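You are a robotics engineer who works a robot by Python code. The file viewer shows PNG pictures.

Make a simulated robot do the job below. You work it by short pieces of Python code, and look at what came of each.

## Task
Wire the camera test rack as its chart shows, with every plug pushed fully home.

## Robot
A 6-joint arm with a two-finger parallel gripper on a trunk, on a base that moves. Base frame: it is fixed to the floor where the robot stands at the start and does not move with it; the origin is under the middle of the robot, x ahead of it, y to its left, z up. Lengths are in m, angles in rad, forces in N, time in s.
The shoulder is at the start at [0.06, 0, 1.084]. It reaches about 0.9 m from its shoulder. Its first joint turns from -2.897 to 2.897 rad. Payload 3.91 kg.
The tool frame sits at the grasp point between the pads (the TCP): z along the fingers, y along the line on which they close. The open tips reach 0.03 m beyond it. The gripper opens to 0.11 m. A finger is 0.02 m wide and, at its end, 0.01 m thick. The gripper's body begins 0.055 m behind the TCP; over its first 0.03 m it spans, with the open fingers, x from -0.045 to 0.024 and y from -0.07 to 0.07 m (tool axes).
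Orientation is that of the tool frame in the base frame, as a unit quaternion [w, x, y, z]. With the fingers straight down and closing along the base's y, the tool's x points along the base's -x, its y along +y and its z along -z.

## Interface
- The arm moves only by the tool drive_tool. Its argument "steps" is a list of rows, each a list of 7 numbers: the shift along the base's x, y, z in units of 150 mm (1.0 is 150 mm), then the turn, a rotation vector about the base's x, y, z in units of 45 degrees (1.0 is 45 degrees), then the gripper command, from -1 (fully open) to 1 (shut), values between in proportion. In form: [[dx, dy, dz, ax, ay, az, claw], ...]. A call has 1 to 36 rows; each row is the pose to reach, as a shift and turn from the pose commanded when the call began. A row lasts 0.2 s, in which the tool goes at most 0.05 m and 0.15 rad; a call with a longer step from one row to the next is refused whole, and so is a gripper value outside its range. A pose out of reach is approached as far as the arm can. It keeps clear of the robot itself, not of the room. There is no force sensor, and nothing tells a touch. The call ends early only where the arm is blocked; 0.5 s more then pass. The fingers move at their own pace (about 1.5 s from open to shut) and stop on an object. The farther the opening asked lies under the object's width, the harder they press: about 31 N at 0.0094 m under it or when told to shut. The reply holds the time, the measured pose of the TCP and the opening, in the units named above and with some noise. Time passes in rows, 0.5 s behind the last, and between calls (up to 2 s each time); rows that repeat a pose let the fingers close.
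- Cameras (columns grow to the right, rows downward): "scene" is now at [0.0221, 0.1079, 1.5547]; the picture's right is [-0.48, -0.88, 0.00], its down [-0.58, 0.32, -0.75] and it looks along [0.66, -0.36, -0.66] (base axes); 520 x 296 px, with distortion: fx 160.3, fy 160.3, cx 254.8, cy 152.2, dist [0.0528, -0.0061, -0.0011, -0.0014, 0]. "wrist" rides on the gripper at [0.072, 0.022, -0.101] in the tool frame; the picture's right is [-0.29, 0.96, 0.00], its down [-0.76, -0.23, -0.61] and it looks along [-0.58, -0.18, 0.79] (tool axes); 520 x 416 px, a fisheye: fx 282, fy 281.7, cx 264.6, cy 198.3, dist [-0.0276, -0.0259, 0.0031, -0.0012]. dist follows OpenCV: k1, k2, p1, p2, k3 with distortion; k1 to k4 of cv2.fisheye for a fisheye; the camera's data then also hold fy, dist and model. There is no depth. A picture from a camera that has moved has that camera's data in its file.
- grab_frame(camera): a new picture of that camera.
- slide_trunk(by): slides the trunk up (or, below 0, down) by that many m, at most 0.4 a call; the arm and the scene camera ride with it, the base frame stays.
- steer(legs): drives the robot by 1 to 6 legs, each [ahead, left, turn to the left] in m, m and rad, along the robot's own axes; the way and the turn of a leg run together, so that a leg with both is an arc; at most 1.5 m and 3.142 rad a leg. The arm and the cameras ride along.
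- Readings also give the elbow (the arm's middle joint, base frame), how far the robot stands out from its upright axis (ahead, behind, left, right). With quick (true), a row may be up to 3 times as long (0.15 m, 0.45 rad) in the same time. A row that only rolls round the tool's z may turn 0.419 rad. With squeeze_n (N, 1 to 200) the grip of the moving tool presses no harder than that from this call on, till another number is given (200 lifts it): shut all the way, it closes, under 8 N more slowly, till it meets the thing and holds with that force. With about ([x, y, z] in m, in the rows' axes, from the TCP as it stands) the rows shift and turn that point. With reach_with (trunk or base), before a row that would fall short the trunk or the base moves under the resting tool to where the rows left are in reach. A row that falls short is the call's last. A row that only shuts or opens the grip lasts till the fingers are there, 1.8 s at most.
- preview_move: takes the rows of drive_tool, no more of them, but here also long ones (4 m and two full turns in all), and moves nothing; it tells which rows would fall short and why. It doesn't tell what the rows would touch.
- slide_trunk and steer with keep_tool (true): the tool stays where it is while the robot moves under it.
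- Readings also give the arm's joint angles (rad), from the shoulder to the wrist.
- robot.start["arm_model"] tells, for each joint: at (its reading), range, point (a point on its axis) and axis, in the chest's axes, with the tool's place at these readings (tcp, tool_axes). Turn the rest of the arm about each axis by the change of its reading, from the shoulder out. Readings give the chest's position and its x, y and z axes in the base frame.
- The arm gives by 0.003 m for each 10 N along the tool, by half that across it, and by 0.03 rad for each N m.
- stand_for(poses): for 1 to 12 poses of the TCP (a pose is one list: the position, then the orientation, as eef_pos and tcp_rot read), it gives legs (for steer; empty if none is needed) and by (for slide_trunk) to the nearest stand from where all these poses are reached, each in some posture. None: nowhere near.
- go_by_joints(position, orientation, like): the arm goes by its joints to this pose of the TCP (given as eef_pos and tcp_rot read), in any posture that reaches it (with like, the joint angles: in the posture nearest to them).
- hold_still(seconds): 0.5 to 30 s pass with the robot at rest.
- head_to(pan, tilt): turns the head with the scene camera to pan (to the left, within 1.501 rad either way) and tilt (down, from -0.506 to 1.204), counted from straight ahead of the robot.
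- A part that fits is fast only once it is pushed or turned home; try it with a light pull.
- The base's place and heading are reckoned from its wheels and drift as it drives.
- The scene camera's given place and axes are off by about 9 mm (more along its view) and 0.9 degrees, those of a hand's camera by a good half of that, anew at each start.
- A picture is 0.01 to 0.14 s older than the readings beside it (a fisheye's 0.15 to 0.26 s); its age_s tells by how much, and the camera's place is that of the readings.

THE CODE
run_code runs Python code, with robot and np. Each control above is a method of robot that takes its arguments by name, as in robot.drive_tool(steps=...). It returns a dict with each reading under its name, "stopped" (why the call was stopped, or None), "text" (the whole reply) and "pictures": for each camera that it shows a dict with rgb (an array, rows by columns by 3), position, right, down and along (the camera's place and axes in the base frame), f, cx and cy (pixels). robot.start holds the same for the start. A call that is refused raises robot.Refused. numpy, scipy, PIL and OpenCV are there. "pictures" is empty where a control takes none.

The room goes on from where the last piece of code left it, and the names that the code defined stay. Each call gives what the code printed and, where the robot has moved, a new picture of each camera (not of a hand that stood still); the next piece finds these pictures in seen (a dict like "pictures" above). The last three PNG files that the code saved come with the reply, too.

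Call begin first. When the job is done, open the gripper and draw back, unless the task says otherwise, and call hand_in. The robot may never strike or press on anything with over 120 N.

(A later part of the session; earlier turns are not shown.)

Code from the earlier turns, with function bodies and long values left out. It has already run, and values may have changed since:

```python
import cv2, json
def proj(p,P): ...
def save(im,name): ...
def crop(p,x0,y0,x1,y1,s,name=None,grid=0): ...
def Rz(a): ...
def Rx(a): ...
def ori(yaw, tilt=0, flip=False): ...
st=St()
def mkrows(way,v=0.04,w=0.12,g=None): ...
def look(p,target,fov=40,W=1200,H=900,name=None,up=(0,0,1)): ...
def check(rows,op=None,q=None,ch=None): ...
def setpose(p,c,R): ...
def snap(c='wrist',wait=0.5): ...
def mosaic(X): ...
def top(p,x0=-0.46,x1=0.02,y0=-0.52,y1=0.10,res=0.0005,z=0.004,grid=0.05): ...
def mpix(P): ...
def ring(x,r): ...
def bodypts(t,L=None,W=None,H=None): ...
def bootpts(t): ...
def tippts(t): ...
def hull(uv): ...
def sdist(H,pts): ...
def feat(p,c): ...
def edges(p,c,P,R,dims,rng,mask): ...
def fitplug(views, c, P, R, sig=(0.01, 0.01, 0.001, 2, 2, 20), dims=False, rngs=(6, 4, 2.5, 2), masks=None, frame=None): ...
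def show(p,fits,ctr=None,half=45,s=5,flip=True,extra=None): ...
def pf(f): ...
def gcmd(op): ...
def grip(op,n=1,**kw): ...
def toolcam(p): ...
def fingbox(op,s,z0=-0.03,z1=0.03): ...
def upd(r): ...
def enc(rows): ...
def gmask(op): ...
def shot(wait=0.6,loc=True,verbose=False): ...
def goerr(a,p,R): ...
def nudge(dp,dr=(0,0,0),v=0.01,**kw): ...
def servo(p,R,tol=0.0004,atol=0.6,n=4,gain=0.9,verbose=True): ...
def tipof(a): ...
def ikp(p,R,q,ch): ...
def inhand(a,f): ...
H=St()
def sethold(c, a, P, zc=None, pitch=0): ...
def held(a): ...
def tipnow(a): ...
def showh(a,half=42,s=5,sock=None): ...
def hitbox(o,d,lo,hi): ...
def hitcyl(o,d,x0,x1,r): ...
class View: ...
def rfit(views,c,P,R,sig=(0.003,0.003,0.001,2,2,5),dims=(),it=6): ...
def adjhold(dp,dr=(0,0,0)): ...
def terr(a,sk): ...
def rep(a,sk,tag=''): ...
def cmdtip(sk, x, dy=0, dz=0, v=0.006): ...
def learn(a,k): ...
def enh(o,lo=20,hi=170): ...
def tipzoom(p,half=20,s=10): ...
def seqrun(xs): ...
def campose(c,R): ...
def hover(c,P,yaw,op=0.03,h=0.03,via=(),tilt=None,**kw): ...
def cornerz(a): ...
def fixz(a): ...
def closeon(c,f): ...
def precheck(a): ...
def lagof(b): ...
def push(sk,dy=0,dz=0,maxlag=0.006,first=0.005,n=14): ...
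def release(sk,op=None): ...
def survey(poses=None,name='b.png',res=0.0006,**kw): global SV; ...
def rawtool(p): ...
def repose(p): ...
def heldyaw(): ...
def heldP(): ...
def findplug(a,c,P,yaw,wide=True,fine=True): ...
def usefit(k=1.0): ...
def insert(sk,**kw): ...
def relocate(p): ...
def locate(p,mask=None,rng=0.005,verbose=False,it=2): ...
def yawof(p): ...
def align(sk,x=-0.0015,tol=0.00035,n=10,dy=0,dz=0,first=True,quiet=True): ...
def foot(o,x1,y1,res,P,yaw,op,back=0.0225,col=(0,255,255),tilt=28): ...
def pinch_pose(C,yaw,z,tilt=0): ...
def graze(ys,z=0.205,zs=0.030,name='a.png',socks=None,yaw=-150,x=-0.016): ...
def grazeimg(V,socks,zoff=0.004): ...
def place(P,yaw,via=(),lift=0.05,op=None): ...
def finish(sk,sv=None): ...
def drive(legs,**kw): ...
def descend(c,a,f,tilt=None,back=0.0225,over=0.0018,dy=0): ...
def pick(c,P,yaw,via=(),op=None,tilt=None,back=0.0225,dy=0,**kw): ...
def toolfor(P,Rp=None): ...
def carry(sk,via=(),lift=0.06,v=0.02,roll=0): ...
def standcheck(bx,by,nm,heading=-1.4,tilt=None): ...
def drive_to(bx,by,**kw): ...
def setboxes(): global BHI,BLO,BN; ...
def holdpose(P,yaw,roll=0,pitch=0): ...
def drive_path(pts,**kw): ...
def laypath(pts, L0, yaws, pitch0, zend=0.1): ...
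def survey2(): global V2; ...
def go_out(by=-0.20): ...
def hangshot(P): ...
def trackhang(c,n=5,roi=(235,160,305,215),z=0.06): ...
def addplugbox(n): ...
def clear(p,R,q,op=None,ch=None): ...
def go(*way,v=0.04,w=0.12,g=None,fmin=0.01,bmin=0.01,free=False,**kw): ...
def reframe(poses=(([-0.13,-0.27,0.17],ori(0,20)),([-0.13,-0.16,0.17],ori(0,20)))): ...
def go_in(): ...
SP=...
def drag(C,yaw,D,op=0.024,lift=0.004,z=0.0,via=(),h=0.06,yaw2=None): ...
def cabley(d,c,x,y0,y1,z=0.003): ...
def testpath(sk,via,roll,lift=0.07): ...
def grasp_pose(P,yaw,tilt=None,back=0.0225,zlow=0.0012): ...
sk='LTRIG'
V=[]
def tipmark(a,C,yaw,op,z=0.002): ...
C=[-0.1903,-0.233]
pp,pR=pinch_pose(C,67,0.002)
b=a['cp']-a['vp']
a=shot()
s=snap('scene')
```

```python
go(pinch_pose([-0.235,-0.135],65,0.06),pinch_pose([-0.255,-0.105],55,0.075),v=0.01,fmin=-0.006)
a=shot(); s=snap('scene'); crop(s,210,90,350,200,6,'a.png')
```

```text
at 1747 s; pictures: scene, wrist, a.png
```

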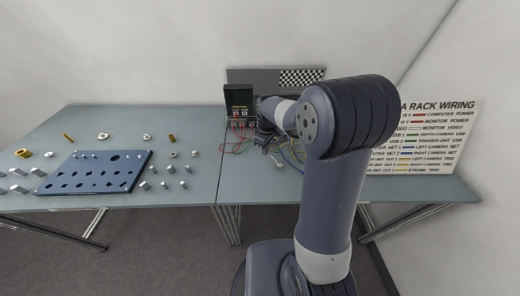

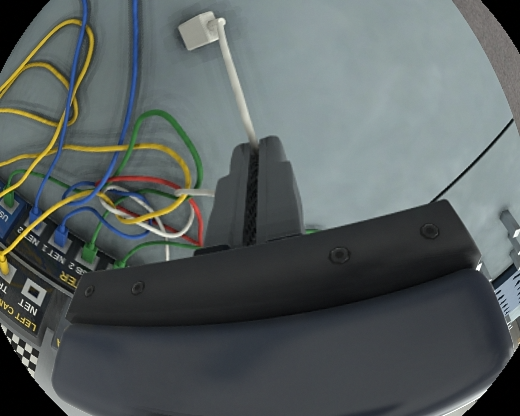

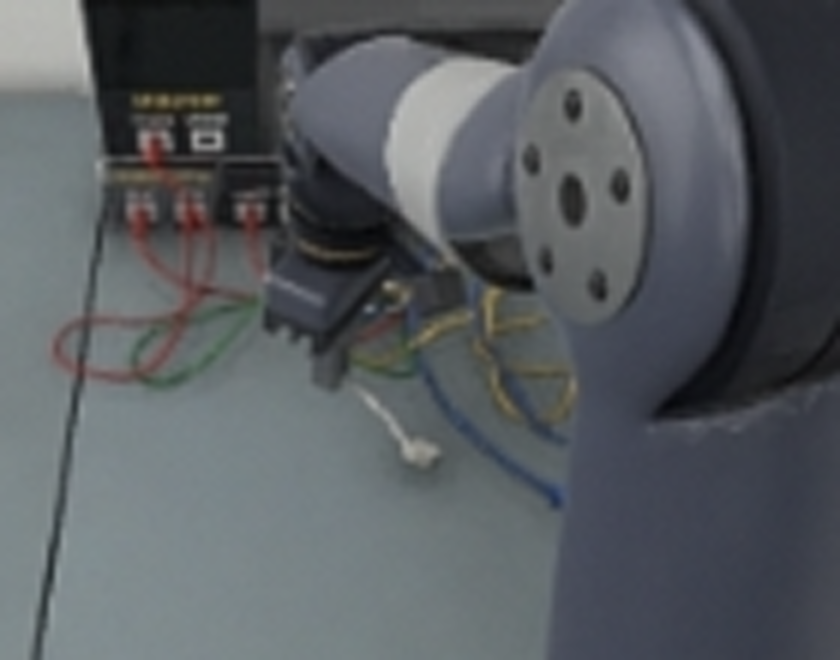

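```python
go(pinch_pose([-0.255,-0.09],55,0.04),pinch_pose([-0.255,-0.08],55,0.004),v=0.008,fmin=-0.006)
grip(0.02); go((st.p+[0,0,0.07],None),fmin=-0.006,v=0.02)
go(([-0.25,-0.13,0.13],ori(0,-10)),g=1); a=shot()
save(top(a,-0.38,-0.16,-0.28,-0.02,0.0003,0.005,0.02),'a.png')
```

```text
at 1754 s; pictures: scene, wrist, a.png
```

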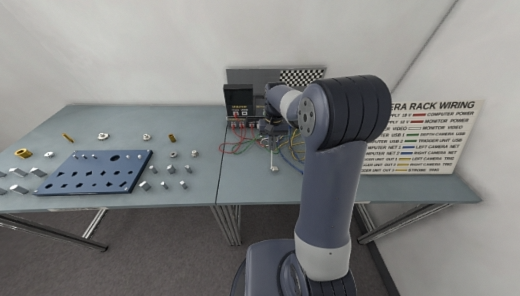

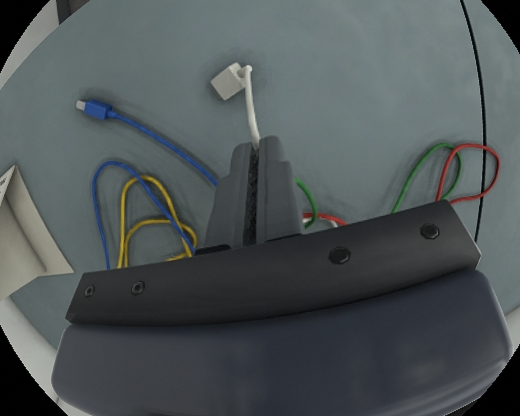

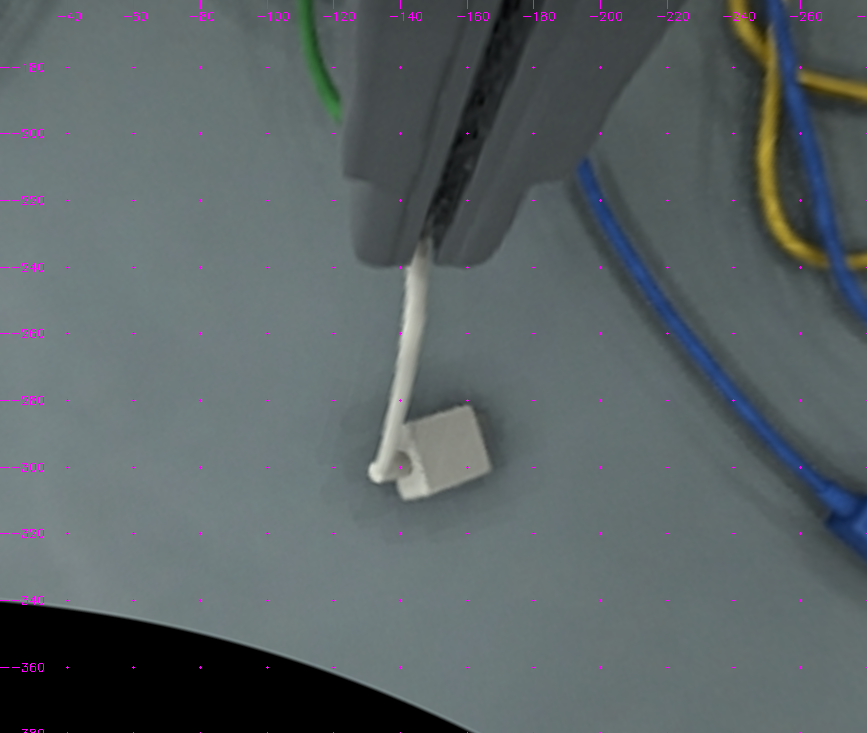

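```python
print(st.r['opening'], st.g)
go(pinch_pose([-0.245,-0.105],10,0.05),pinch_pose([-0.24,-0.085],20,0.006),v=0.008,fmin=-0.006)
a0=shot(); grip(0.03); print(st.r['opening']); a=shot()
save(np.hstack([a0['rgb'],a['rgb']]),'a.png')
```

```text
0.0026 1
0.0294
at 1759 s; pictures: scene, wrist, a.png
```

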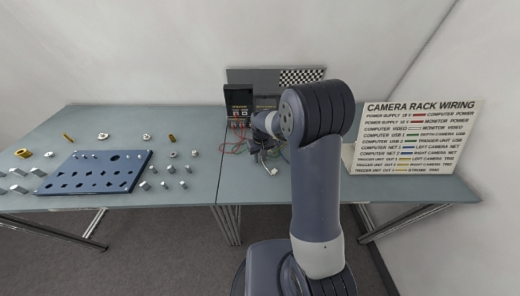

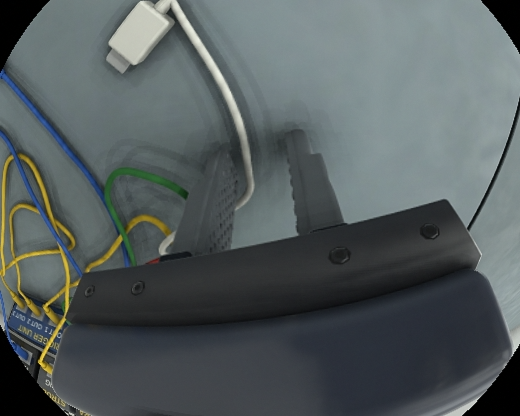

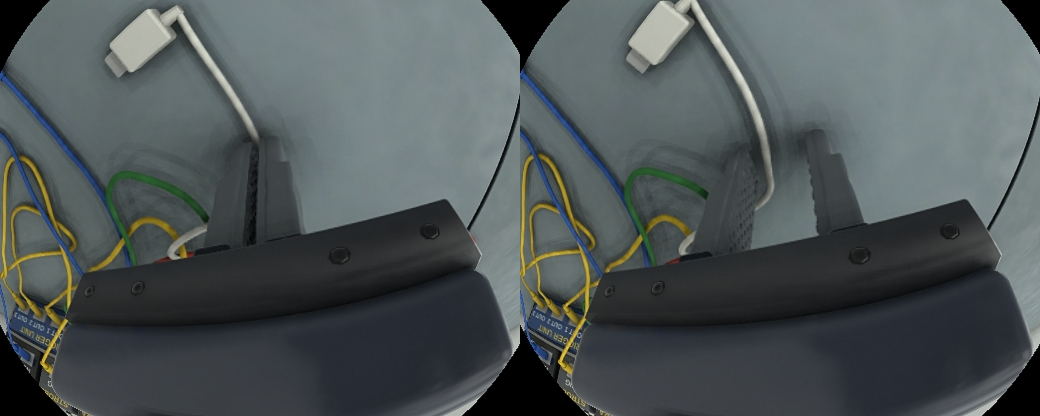

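```python
side=Rz(20)[:,1]
go((st.p-side*0.010,None),v=0.005,fmin=-0.006); a0=shot()
go((st.p+[0,0,0.03],None),v=0.006,fmin=-0.006); go((st.p+[0,0,0.04],None),v=0.015); a=shot()
save(np.hstack([a0['rgb'],a['rgb']]),'a.png')
```

```text
at 1764 s; pictures: scene, wrist, a.png
```

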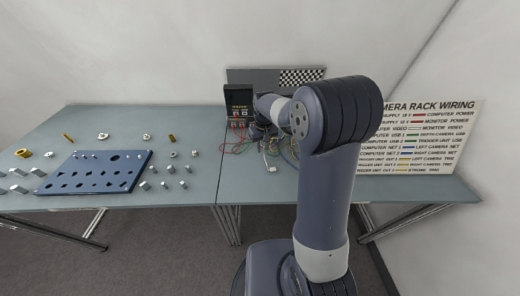

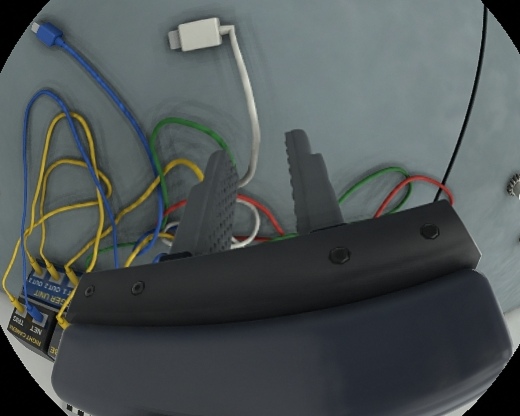

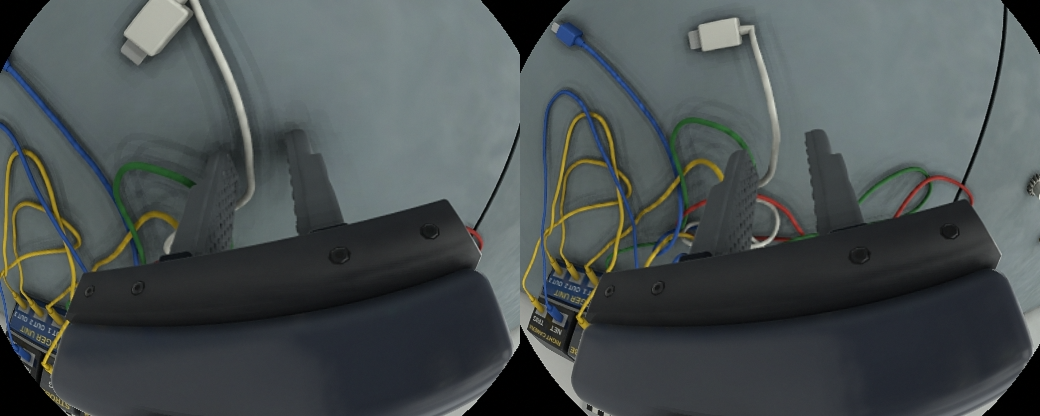

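```python
s=snap('scene'); A=crop(s,235,105,305,185,8)
B=crop(a,170,100,330,260,4)
save(np.hstack([A,B]),'a.png'); print(st.p, st.mp)
```

```text
[-0.2366 -0.0944  0.1062] [-0.2361 -0.0947  0.1066]
at 1764 s; pictures: scene, wrist, a.png
```

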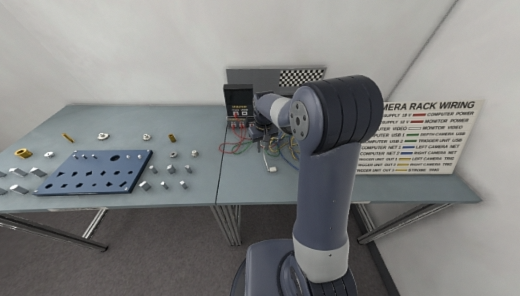

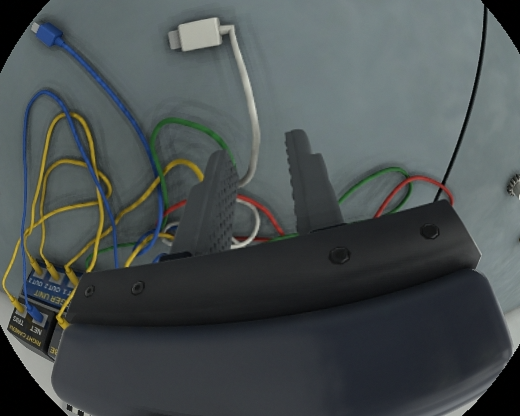

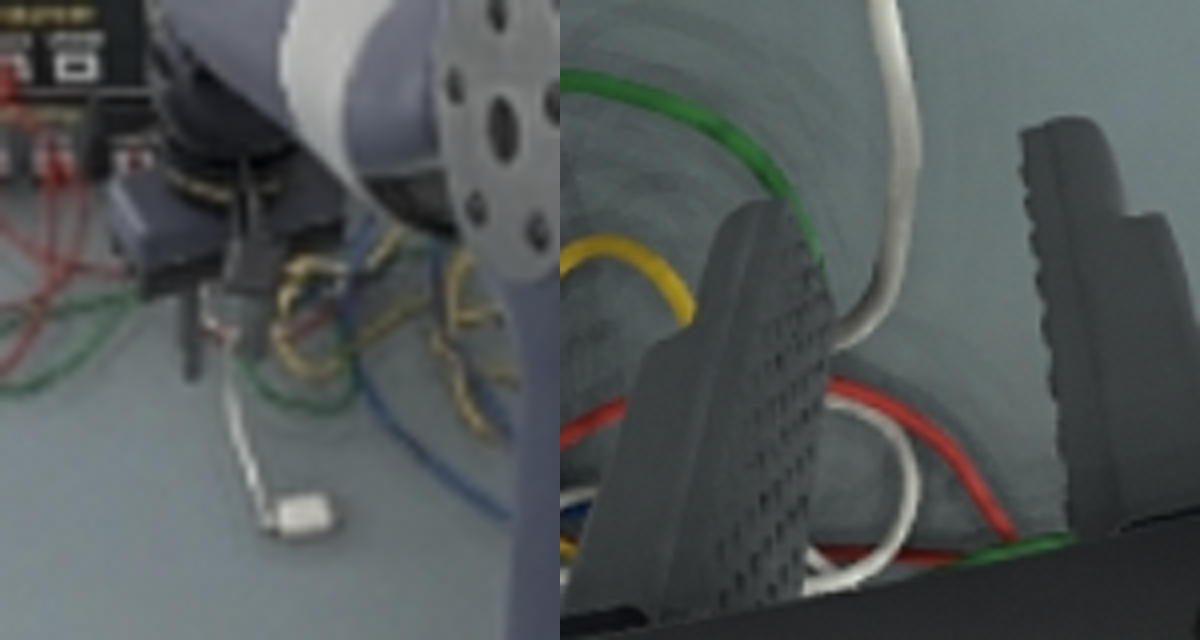

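```python
go((st.p+[0,0,0.05],None),v=0.012); a0=shot()
go(([-0.26,-0.16,0.18],ori(0,-10)),v=0.025); a=shot()
save(np.hstack([a0['rgb'],a['rgb']]),'a.png')
save(top(a,-0.38,-0.16,-0.28,-0.02,0.0003,0.005,0.02),'b.png')
```

```text
at 1768 s; pictures: scene, wrist, a.png, b.png
```

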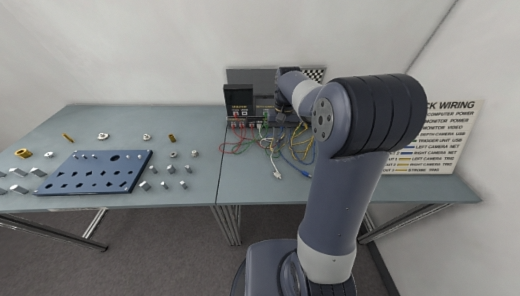

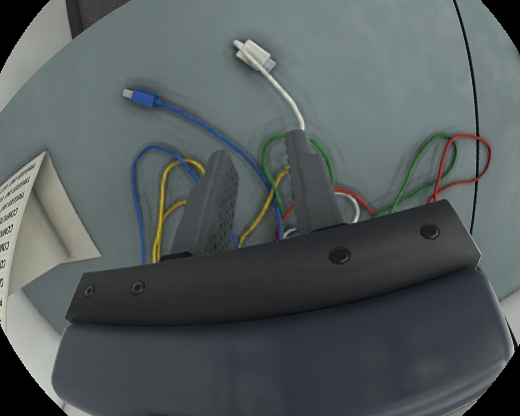

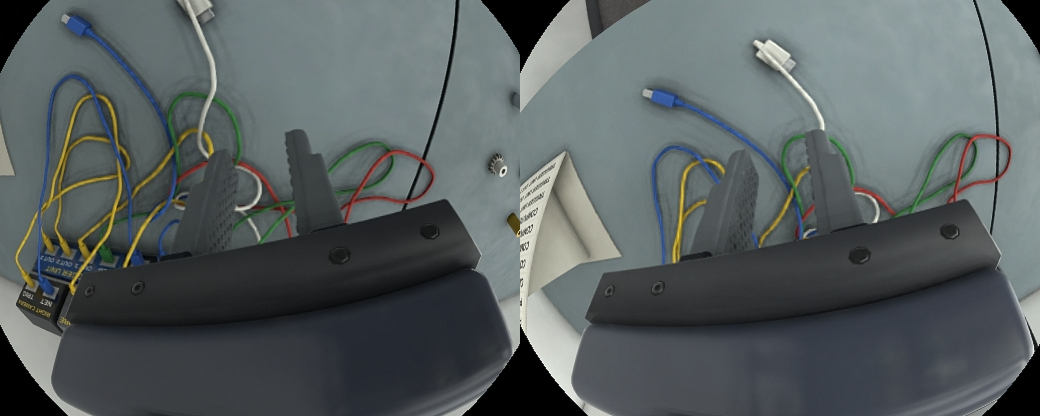

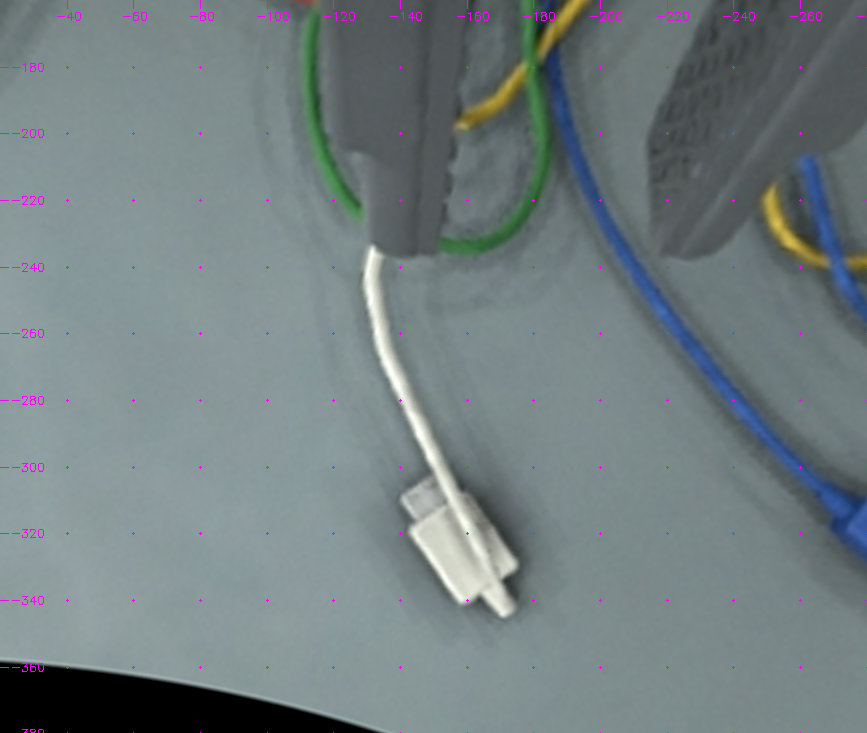

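```python
aa=a
fw=findplug(a,'w',[-0.313,-0.151],35); pf(fw)
gp,gR=grasp_pose(fw['P'],fw['ypr'][0])
go((gp+[0,0,0.12],gR),g=gcmd(0.04)); go((gp+[0,0,0.06],gR),v=0.02); a=shot(wait=0.8)
fw=findplug(a,'w',fw['P'],fw['ypr'][0]); pf(fw)
save(np.hstack([show(aa,[fw],half=45,s=6),show(a,[fw],half=67,s=4)[:536].repeat(1,0) if False else cv2.resize(show(a,[fw],half=67,s=4),(540,540))]),'a.png')
```

```text
w P [-313.25 -150.8     5.6 ] ypr [35.3 -0.2 -0. ] dims {} [(79, 93)] 3.47
w P [-313.06 -150.93    5.6 ] ypr [35.2 -0.1  0. ] dims {} [(114, 139)] 3.03
at 1773 s; pictures: scene, wrist, a.png
```

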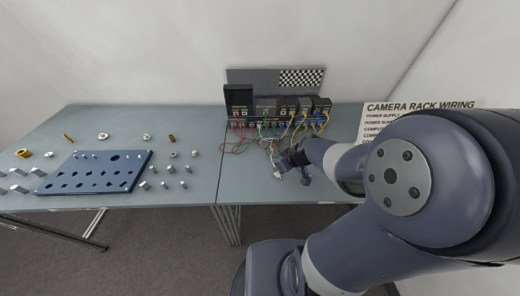

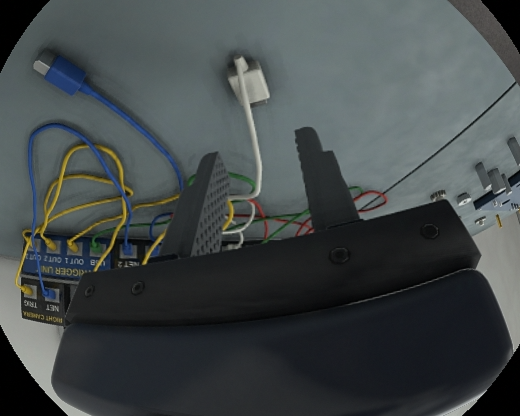

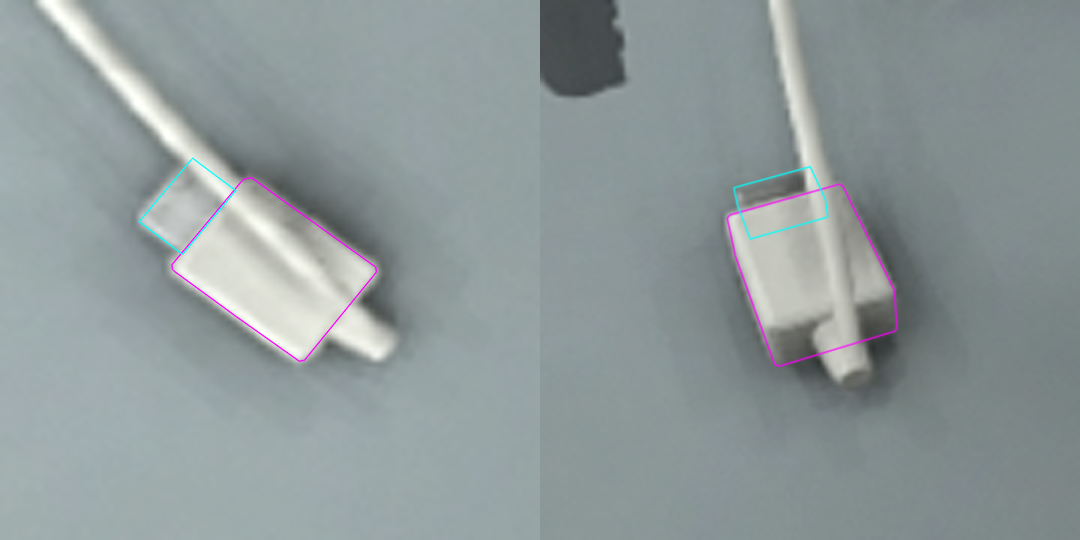

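```python
def whitemap(p,P):
    uv=proj(p,P); g=cv2.GaussianBlur(p['rgb'][...,0].astype(np.float32),(0,0),1.5)
    return cv2.remap(g,uv[:,0].astype(np.float32)[None],uv[:,1].astype(np.float32)[None],cv2.INTER_LINEAR)[0]
CB=[]
for X in np.arange(-0.295,-0.235,0.01):
    Y,Z=np.meshgrid(np.arange(-0.17,-0.11,0.0005),np.arange(0.002,0.06,0.0005)); P=np.c_[np.full(Y.size,X),Y.ravel(),Z.ravel()]
    s1=whitemap(aa,P); s2=whitemap(a,P); sc=s1/s1.max()+s2/s2.max(); k=np.argsort(-sc)[:12]; CB.append(P[k].mean(0)); print((P[k].mean(0)*1000).round(1),(P[k].std(0)*1000).round(1),sc[k[0]].round(2))
print(aa['position'],a['position'])
```

```text
[-295.  -148.7    4.2] [0.  0.2 1.3] 1.98
[-285.  -143.6    6.3] [0.  0.2 3. ] 1.97
[-275.  -137.5   37.1] [0.  0.1 1.5] 1.99
[-265.  -134.2   39.4] [0.  0.3 1.7] 1.96
[-255.  -132.2   45.6] [0.  0.2 1.2] 1.95
[-245.  -123.6   14.8] [0.  0.2 1.9] 1.6
[-0.3099 -0.1387  0.292 ] [-0.4366 -0.2108  0.148 ]
at 1773 s; pictures: none, as the robot has not moved
```

```python
C=[-0.283,-0.1428]; pp,pR=pinch_pose(C,25,0.004)
go((pp+[-0.01,0,0.08],pR),g=gcmd(0.028),v=0.025); go((pp+[0,0,0.05],pR),v=0.015); a=shot(wait=0.8); b=a['cp']-a['vp']; b[2]=0
go((pp+b,pR),v=0.008,fmin=0.002); a0=shot(); grip(0); print('pinch',st.r['opening'])
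assert 0.002<st.r['opening']<0.005
go(pinch_pose([-0.288,-0.115],5,0.004),pinch_pose([-0.288,-0.075],-30,0.004),v=0.008,w=0.08,fmin=0.002); a1=shot()
save(np.hstack([a0['rgb'],a1['rgb']]),'a.png')
```

```text
pinch 0.0027
at 1784 s; pictures: scene, wrist, a.png
```

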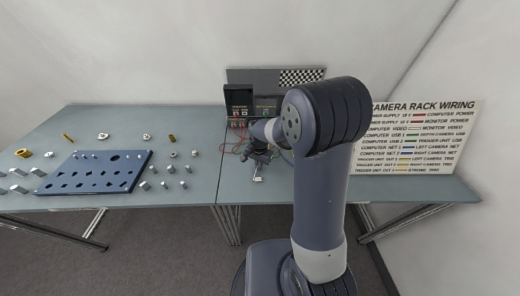

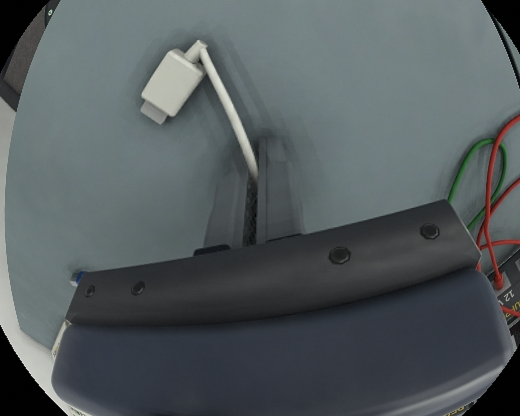

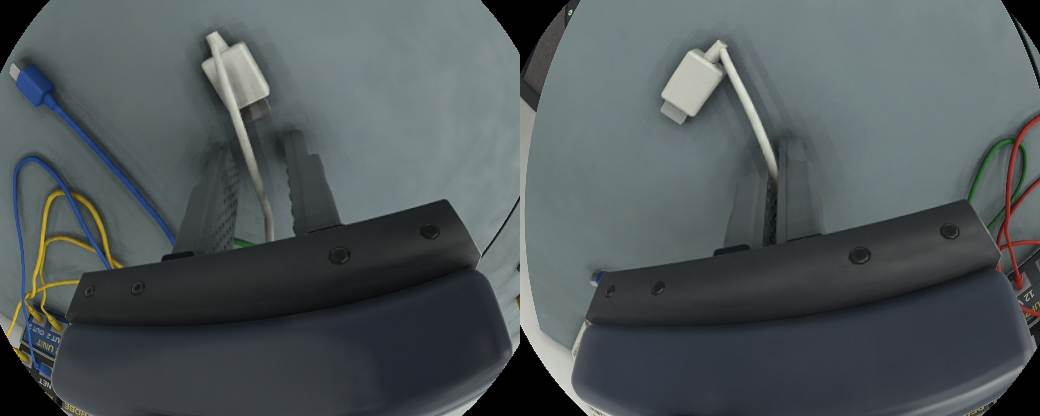

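```python
go(pinch_pose([-0.252,-0.080],-28,0.004),v=0.006,w=0.08,fmin=0.002); a1=shot()
save(top(a1,-0.38,-0.22,-0.16,0.02,0.0003,0.005,0.02),'a.png')
```

```text
at 1786 s; pictures: scene, wrist, a.png
```

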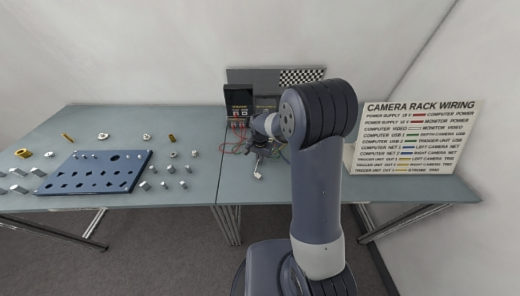

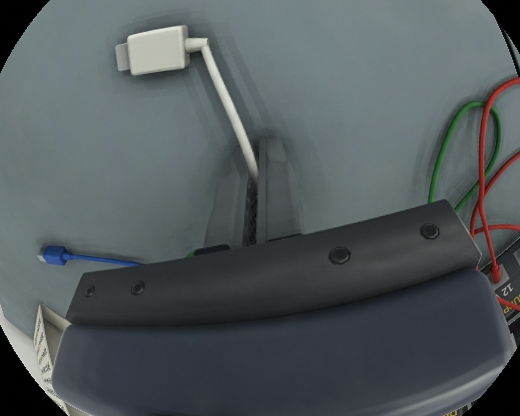

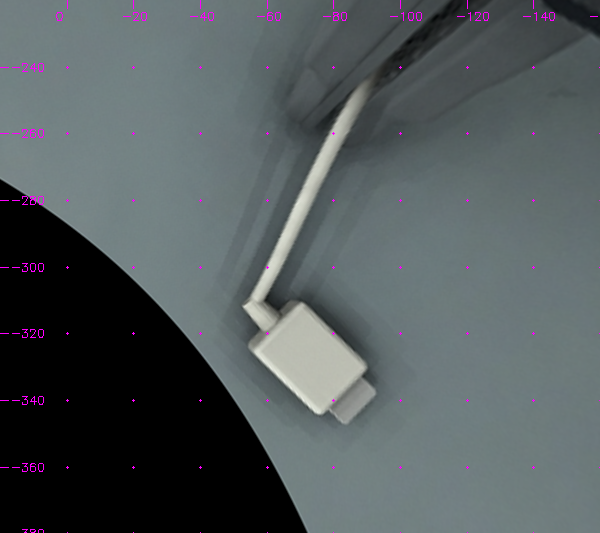

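```python
grip(0.055); a0=shot()
go((st.p+[0,0,0.05],None),v=0.008,fmin=0.002); go((st.p+[0,0,0.06],None),v=0.02); a=shot()
save(np.hstack([a0['rgb'],a['rgb']]),'a.png')
save(top(a,-0.38,-0.22,-0.16,0.02,0.0003,0.005,0.02),'b.png')
```

```text
at 1791 s; pictures: scene, wrist, a.png, b.png
```

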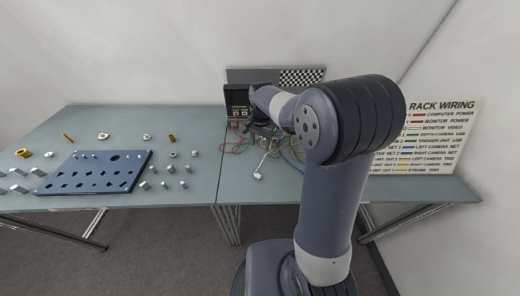

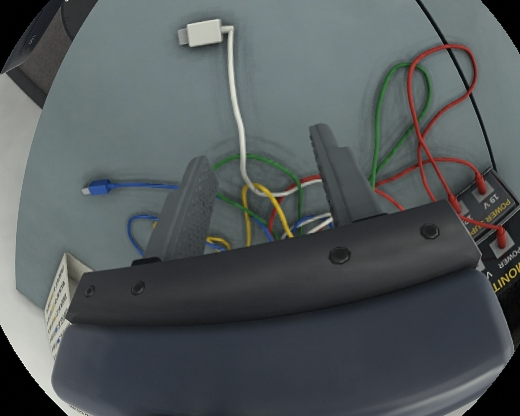

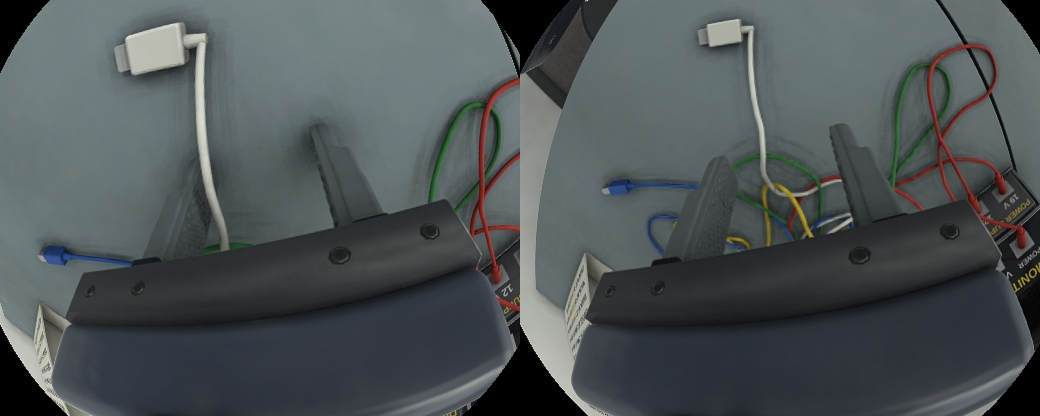

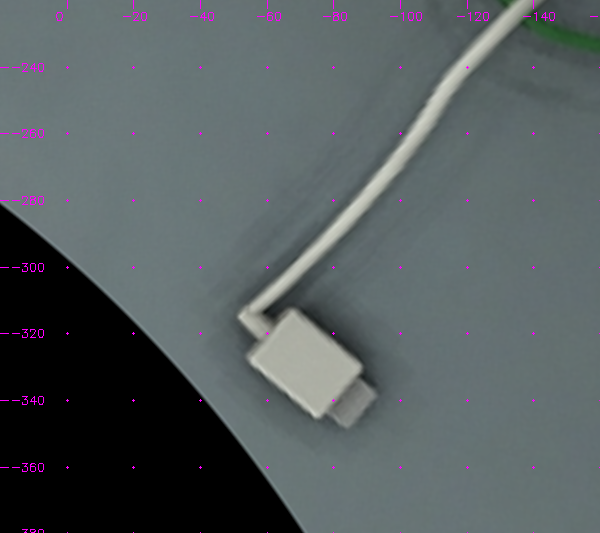

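```python
fw=findplug(a,'w',[-0.337,-0.082],-131); pf(fw)
via=[([-0.28,-0.07,0.16],ori(-80,10)),([-0.30,-0.06,0.14],ori(-120,20))]
gp,gR=grasp_pose(fw['P'],fw['ypr'][0])
print(check(mkrows([(np.array(p),R) for p,R in via]+[(gp+[0,0,0.06],gR),(gp,gR)],0.04,0.12)))
pick('w',fw['P'],fw['ypr'][0],via=via,op=0.031)
save(np.hstack([show(H.a1,[H.f1],half=45,s=4),showh(H.a2,45,4)]),'a.png')
```

```text
w P [-336.91  -80.85    5.6 ] ypr [-130.3   -0.5    0. ] dims {} [(99, 112)] 2.52
{'fobs': (0.1845, 'pDUSB'), 'fing': (0.0008, 'table'), 'body': (0.056, 'table'), 'wrist': (0.0702, 'table'), 'arm': (0.1529, 'table'), 'jm': 0.192, 'err': 0.0, 'dq': 0.14, 'q': array([-0.49,  0.73,  0.  ,  1.46, -0.19,  1.41,  2.81])}
w P [-335.69  -81.33    5.6 ] ypr [-130.8    0.    -0. ] dims {} [(120, 152)] 2.73
touch dz 0.34 in hand [-12.2  -0.1  35.8] dyaw 2.1 [(118, 166)] 2.99
open 0.0199 in-hand fit [1.36 0.27 0.  ] [ 0.   0.3 -0.1] 2.8
at 1801 s; pictures: scene, wrist, a.png
```

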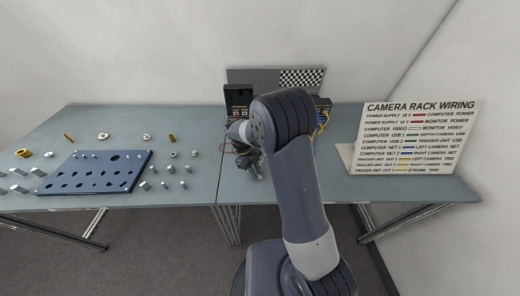

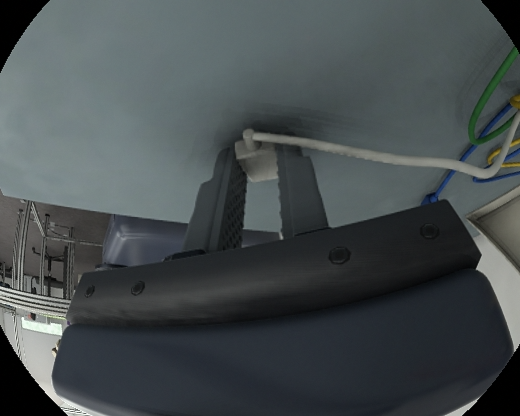

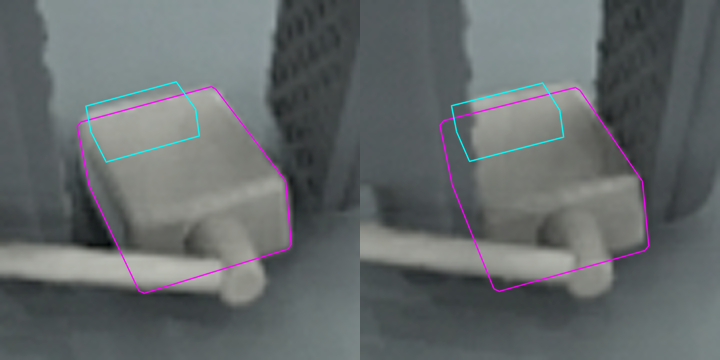

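```python
sk='MVID'
a=carry(sk,via=[([-0.27,-0.07,0.11],-70),([-0.16,-0.035,0.13],0)],lift=0.06,v=0.018)
s=snap('scene'); crop(s,210,80,350,200,6,'b.png')
```

```text
{'fobs': (0.0046, 'rack'), 'fing': (0.0046, 'rack'), 'body': (0.0139, 'mon'), 'wrist': (0.0248, 'mon'), 'arm': (0.0747, 'mon'), 'jm': 0.202, 'err': 0.0, 'dq': 0.15, 'q': array([-0.35,  0.89,  0.  ,  0.84, -0.18,  0.95,  0.4 ])}
   tip [-11.95  -1.37  -0.42] ypr [0.2 0.2 0.3] lag [-0.4  0.8  0.5] (61, 0.029) 0.0199
in-hand fit now [0.27 0.15 0.  ] [0.  2.1 0.4] 3.1 open 0.0199
at 1810 s; pictures: scene, wrist, a.png, b.png
```

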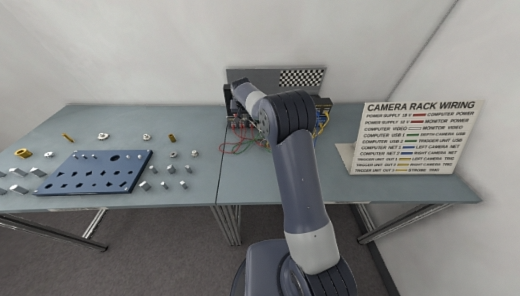

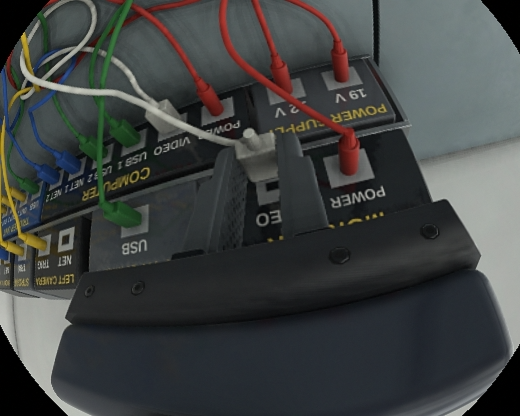

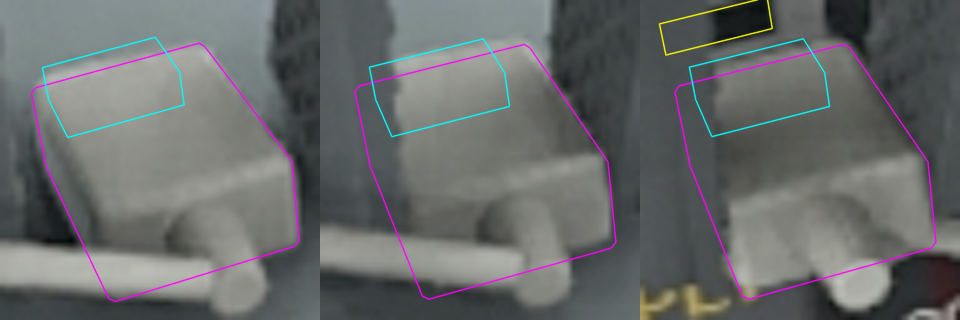

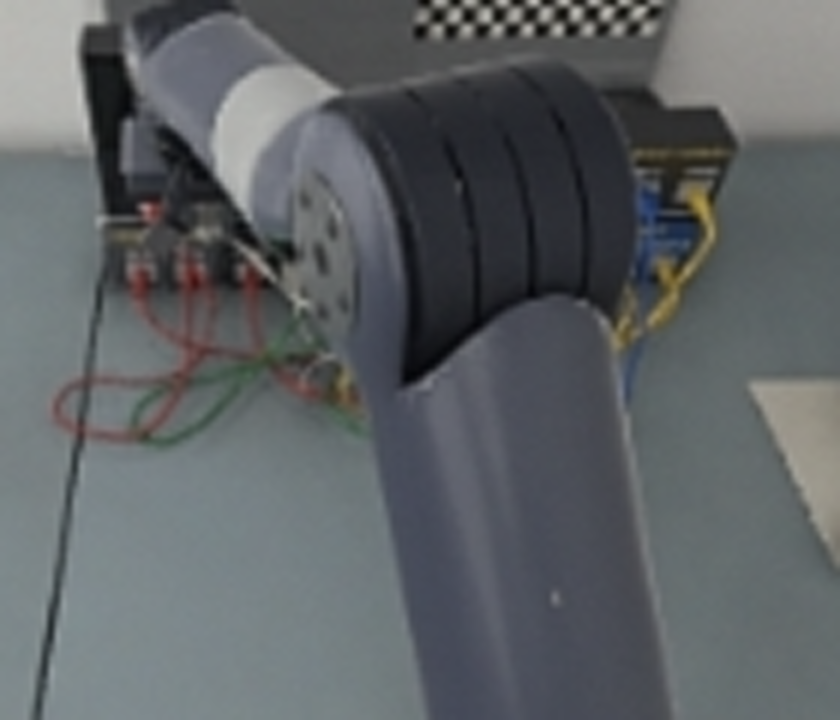

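```python
usefit(1); ok=insert(sk)
```

```text
x adj 0.82
  align6 tip [-1.28  0.31  0.14] ypr [-0.2 -0.2 -0. ] lag [-0.1 -0.5  0. ] (64, 0.03) 0.0199
  push tip [1.53 0.3  0.21] ypr [-0.2  0.1 -0.1] lag [ 1.9 -0.5 -0.3] (64, 0.037) 0.0199
  push tip [2.57 0.28 0.22] ypr [-0.2  0.3 -0.1] lag [ 3.8 -0.6 -0.6] (65, 0.032) 0.0199
  push tip [5.33 0.23 0.19] ypr [-0.2  0.3 -0.1] lag [ 3.3 -0.7 -0.6] (65, 0.03) 0.0199
  push tip [7.24 0.16 0.18] ypr [-0.   0.3  0. ] lag [ 4.1 -0.6 -0.7] (64, 0.031) 0.0199
  push tip [7.31 0.1  0.16] ypr [-0.   0.7 -0. ] lag [ 5.7 -0.7 -1.1] (66, 0.032) 0.0199
  push tip [7.32 0.08 0.15] ypr [-0.   0.7 -0. ] lag [ 6.  -0.7 -1.2] (66, 0.032) 0.0199
home? True
at 1826 s; pictures: scene, wrist, a.png
```

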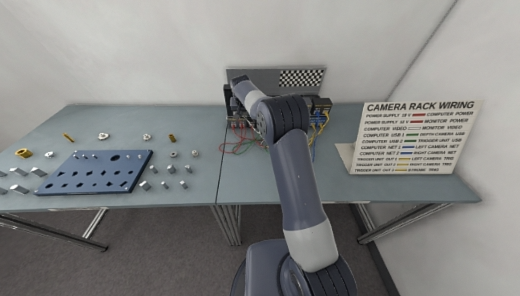

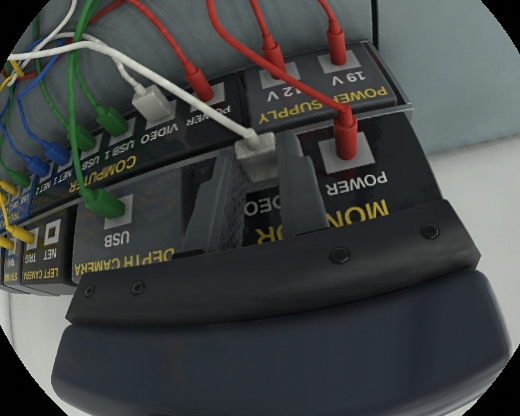

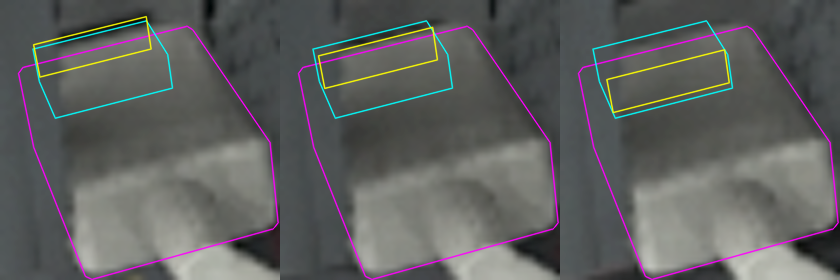

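```python
finish(sk); addplugbox(sk)
survey(SP,res=0.0007)
```

```text
relax tip [7.33 0.07 0.18] ypr [0.  0.2 0.1] lag [ 1.  -0.7 -0.4] (66, 0.031) 0.0199
at 1840 s; pictures: scene, wrist, b.png
```

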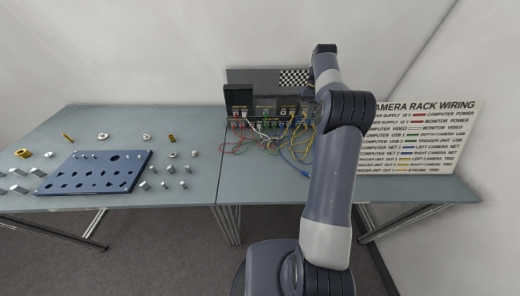

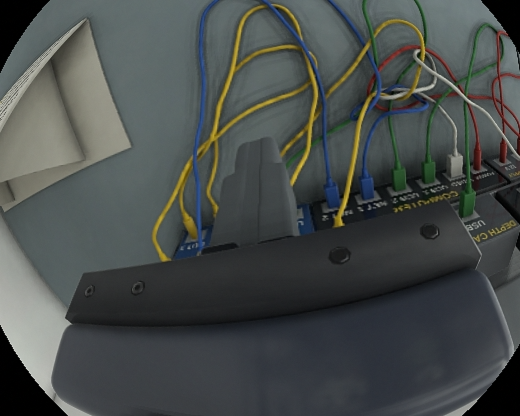

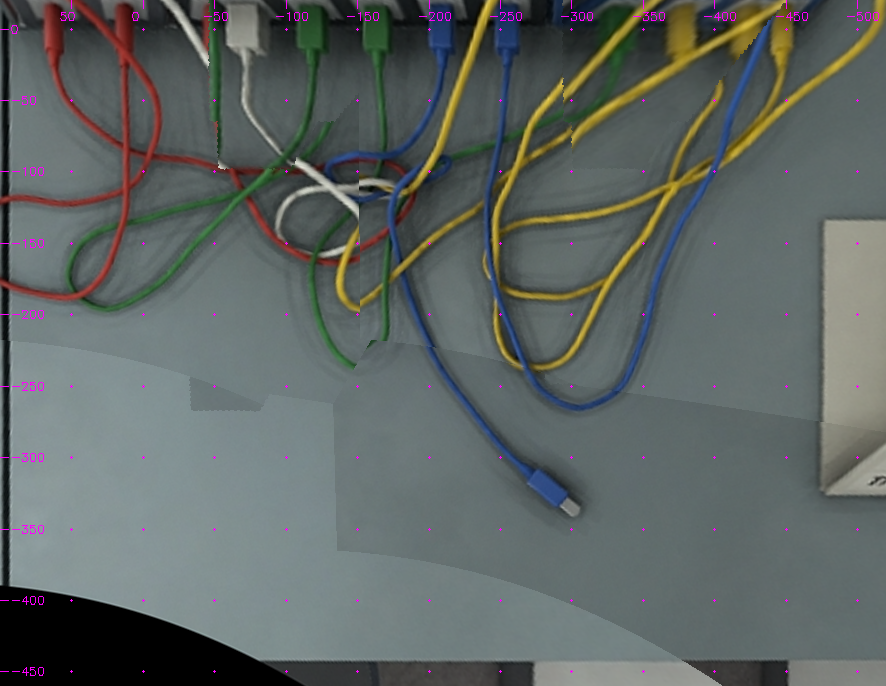

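```python
Pb=np.array([-0.322,-0.283,0.0075]); Vs=[]
def lookat(target,yaw,tilt,dist):
    R=ori(yaw,tilt); ax=R@np.array([-0.58,-0.18,0.79]); ax/=np.linalg.norm(ax)
    # aim a ray about 25 deg nearer the tool z than the camera's axis, clear of the fingers
    d=R@np.array([-0.20,-0.18,0.96]); d/=np.linalg.norm(d)
    return campose(np.array(target)-d*dist,R)
go(([-0.27,-0.27,0.17],ori(0,0)))
for yaw in (-40,):
    go(lookat(Pb,yaw,25,0.175),v=0.025); Vs.append(shot(wait=0.8))
go(([-0.30,-0.28,0.16],ori(50,10)),lookat(Pb,140,25,0.175),v=0.025); Vs.append(shot(wait=0.8))
save(np.hstack([look(v,Pb,fov=22,W=520,H=420) for v in Vs]),'a.png'); print([v['position'] for v in Vs])
```

```text
[array([-0.3809, -0.1928,  0.146 ]), array([-0.2604, -0.3735,  0.1448])]
at 1851 s; pictures: scene, wrist, a.png
```

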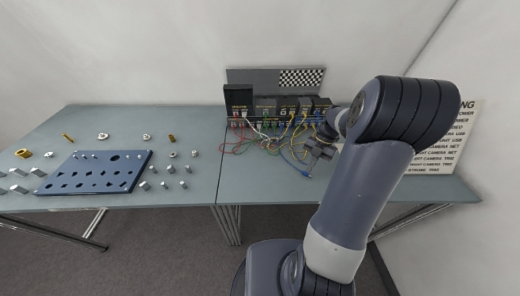

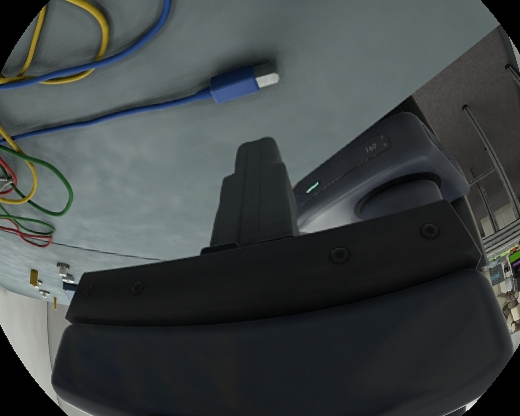

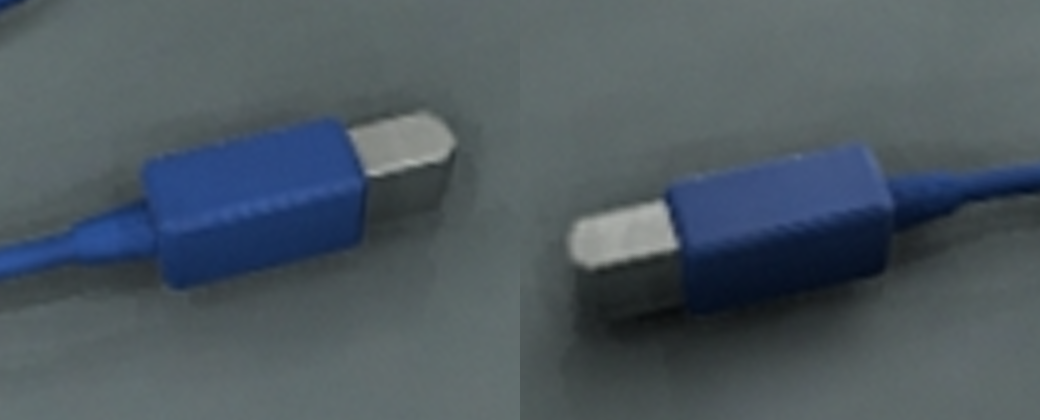

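```python
def sidefit(a,P,yaw):
    f=fitplug([a],'b',[P[0],P[1],0.0075],Rz(yaw)@Rx(90),sig=(.01,.01,1e-6,.01,20,.01),rngs=(9,7,5,3,2)); return f
go(([-0.31,-0.28,0.13],ori(100,10)),pinch_pose([-0.31,-0.297],50,0.045),v=0.025); a=shot(wait=0.8)
f=fitplug([a],'b',[-0.331,-0.293,0.0075],Rz(-130)@Rx(90),sig=(.01,.01,1e-6,.01,.01,20),rngs=(9,7,5,3,2)); pf(f)
print(f['R'].round(2))
save(np.hstack([show(a,[f],half=55,s=5),cv2.resize(top(a,-0.36,-0.28,-0.325,-0.245,0.0002,0.015,0.01),(550,550))]),'a.png')
```

```text
b P [-338.58 -302.03   44.56] ypr [-130.    18.8   90. ] dims {'L': 27.0, 'W': 14.2, 'H': 11.1} [(62, 156)] 0.17
[[-0.61 -0.21 -0.77]
 [-0.73 -0.25  0.64]
 [-0.32  0.95 -0.  ]]
at 1856 s; pictures: scene, wrist, a.png
```

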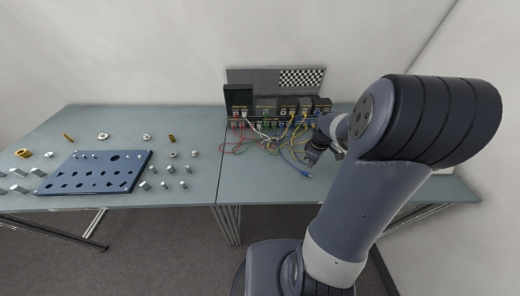

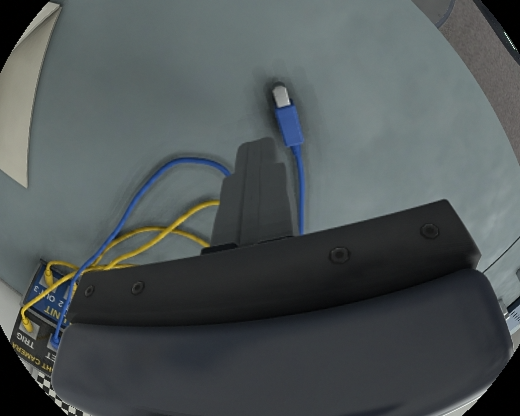

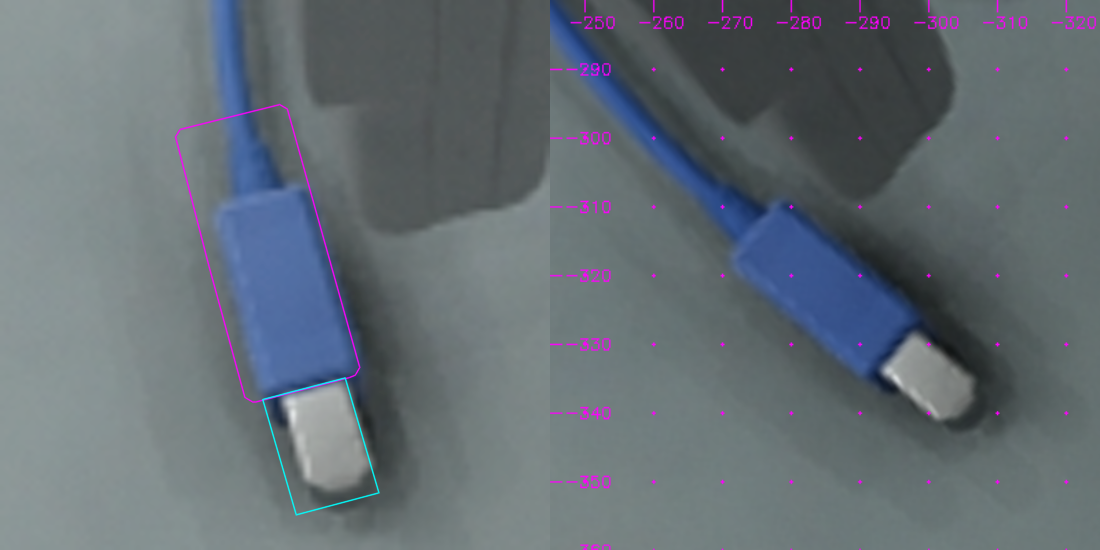

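```python
Cc=np.array([-0.3224,-0.2849]); yw=47.3; sd=Rz(yw)[:2,1]
def pp_(y,z): return pinch_pose(Cc+sd*y,yw,z)
go(pp_(-0.021,0.03),v=0.01); go(pp_(-0.021,0.0095),v=0.006,fmin=0.003); a0=shot(); print((st.mp-st.p)*1000)
go(pp_(-0.016,0.0095),pp_(-0.010,0.0125),pp_(-0.004,0.0145),pp_(0.001,0.0155),v=0.002,fmin=0.003); a1=shot()
go(pp_(-0.004,0.05),v=0.01,fmin=0.003); a=shot()
save(np.hstack([crop(x,190,50,350,210,2) for x in (a0,a1,a)]),'a.png')
```

```text
[ 1.321  -0.614  -0.6662]
at 1864 s; pictures: scene, wrist, a.png
```

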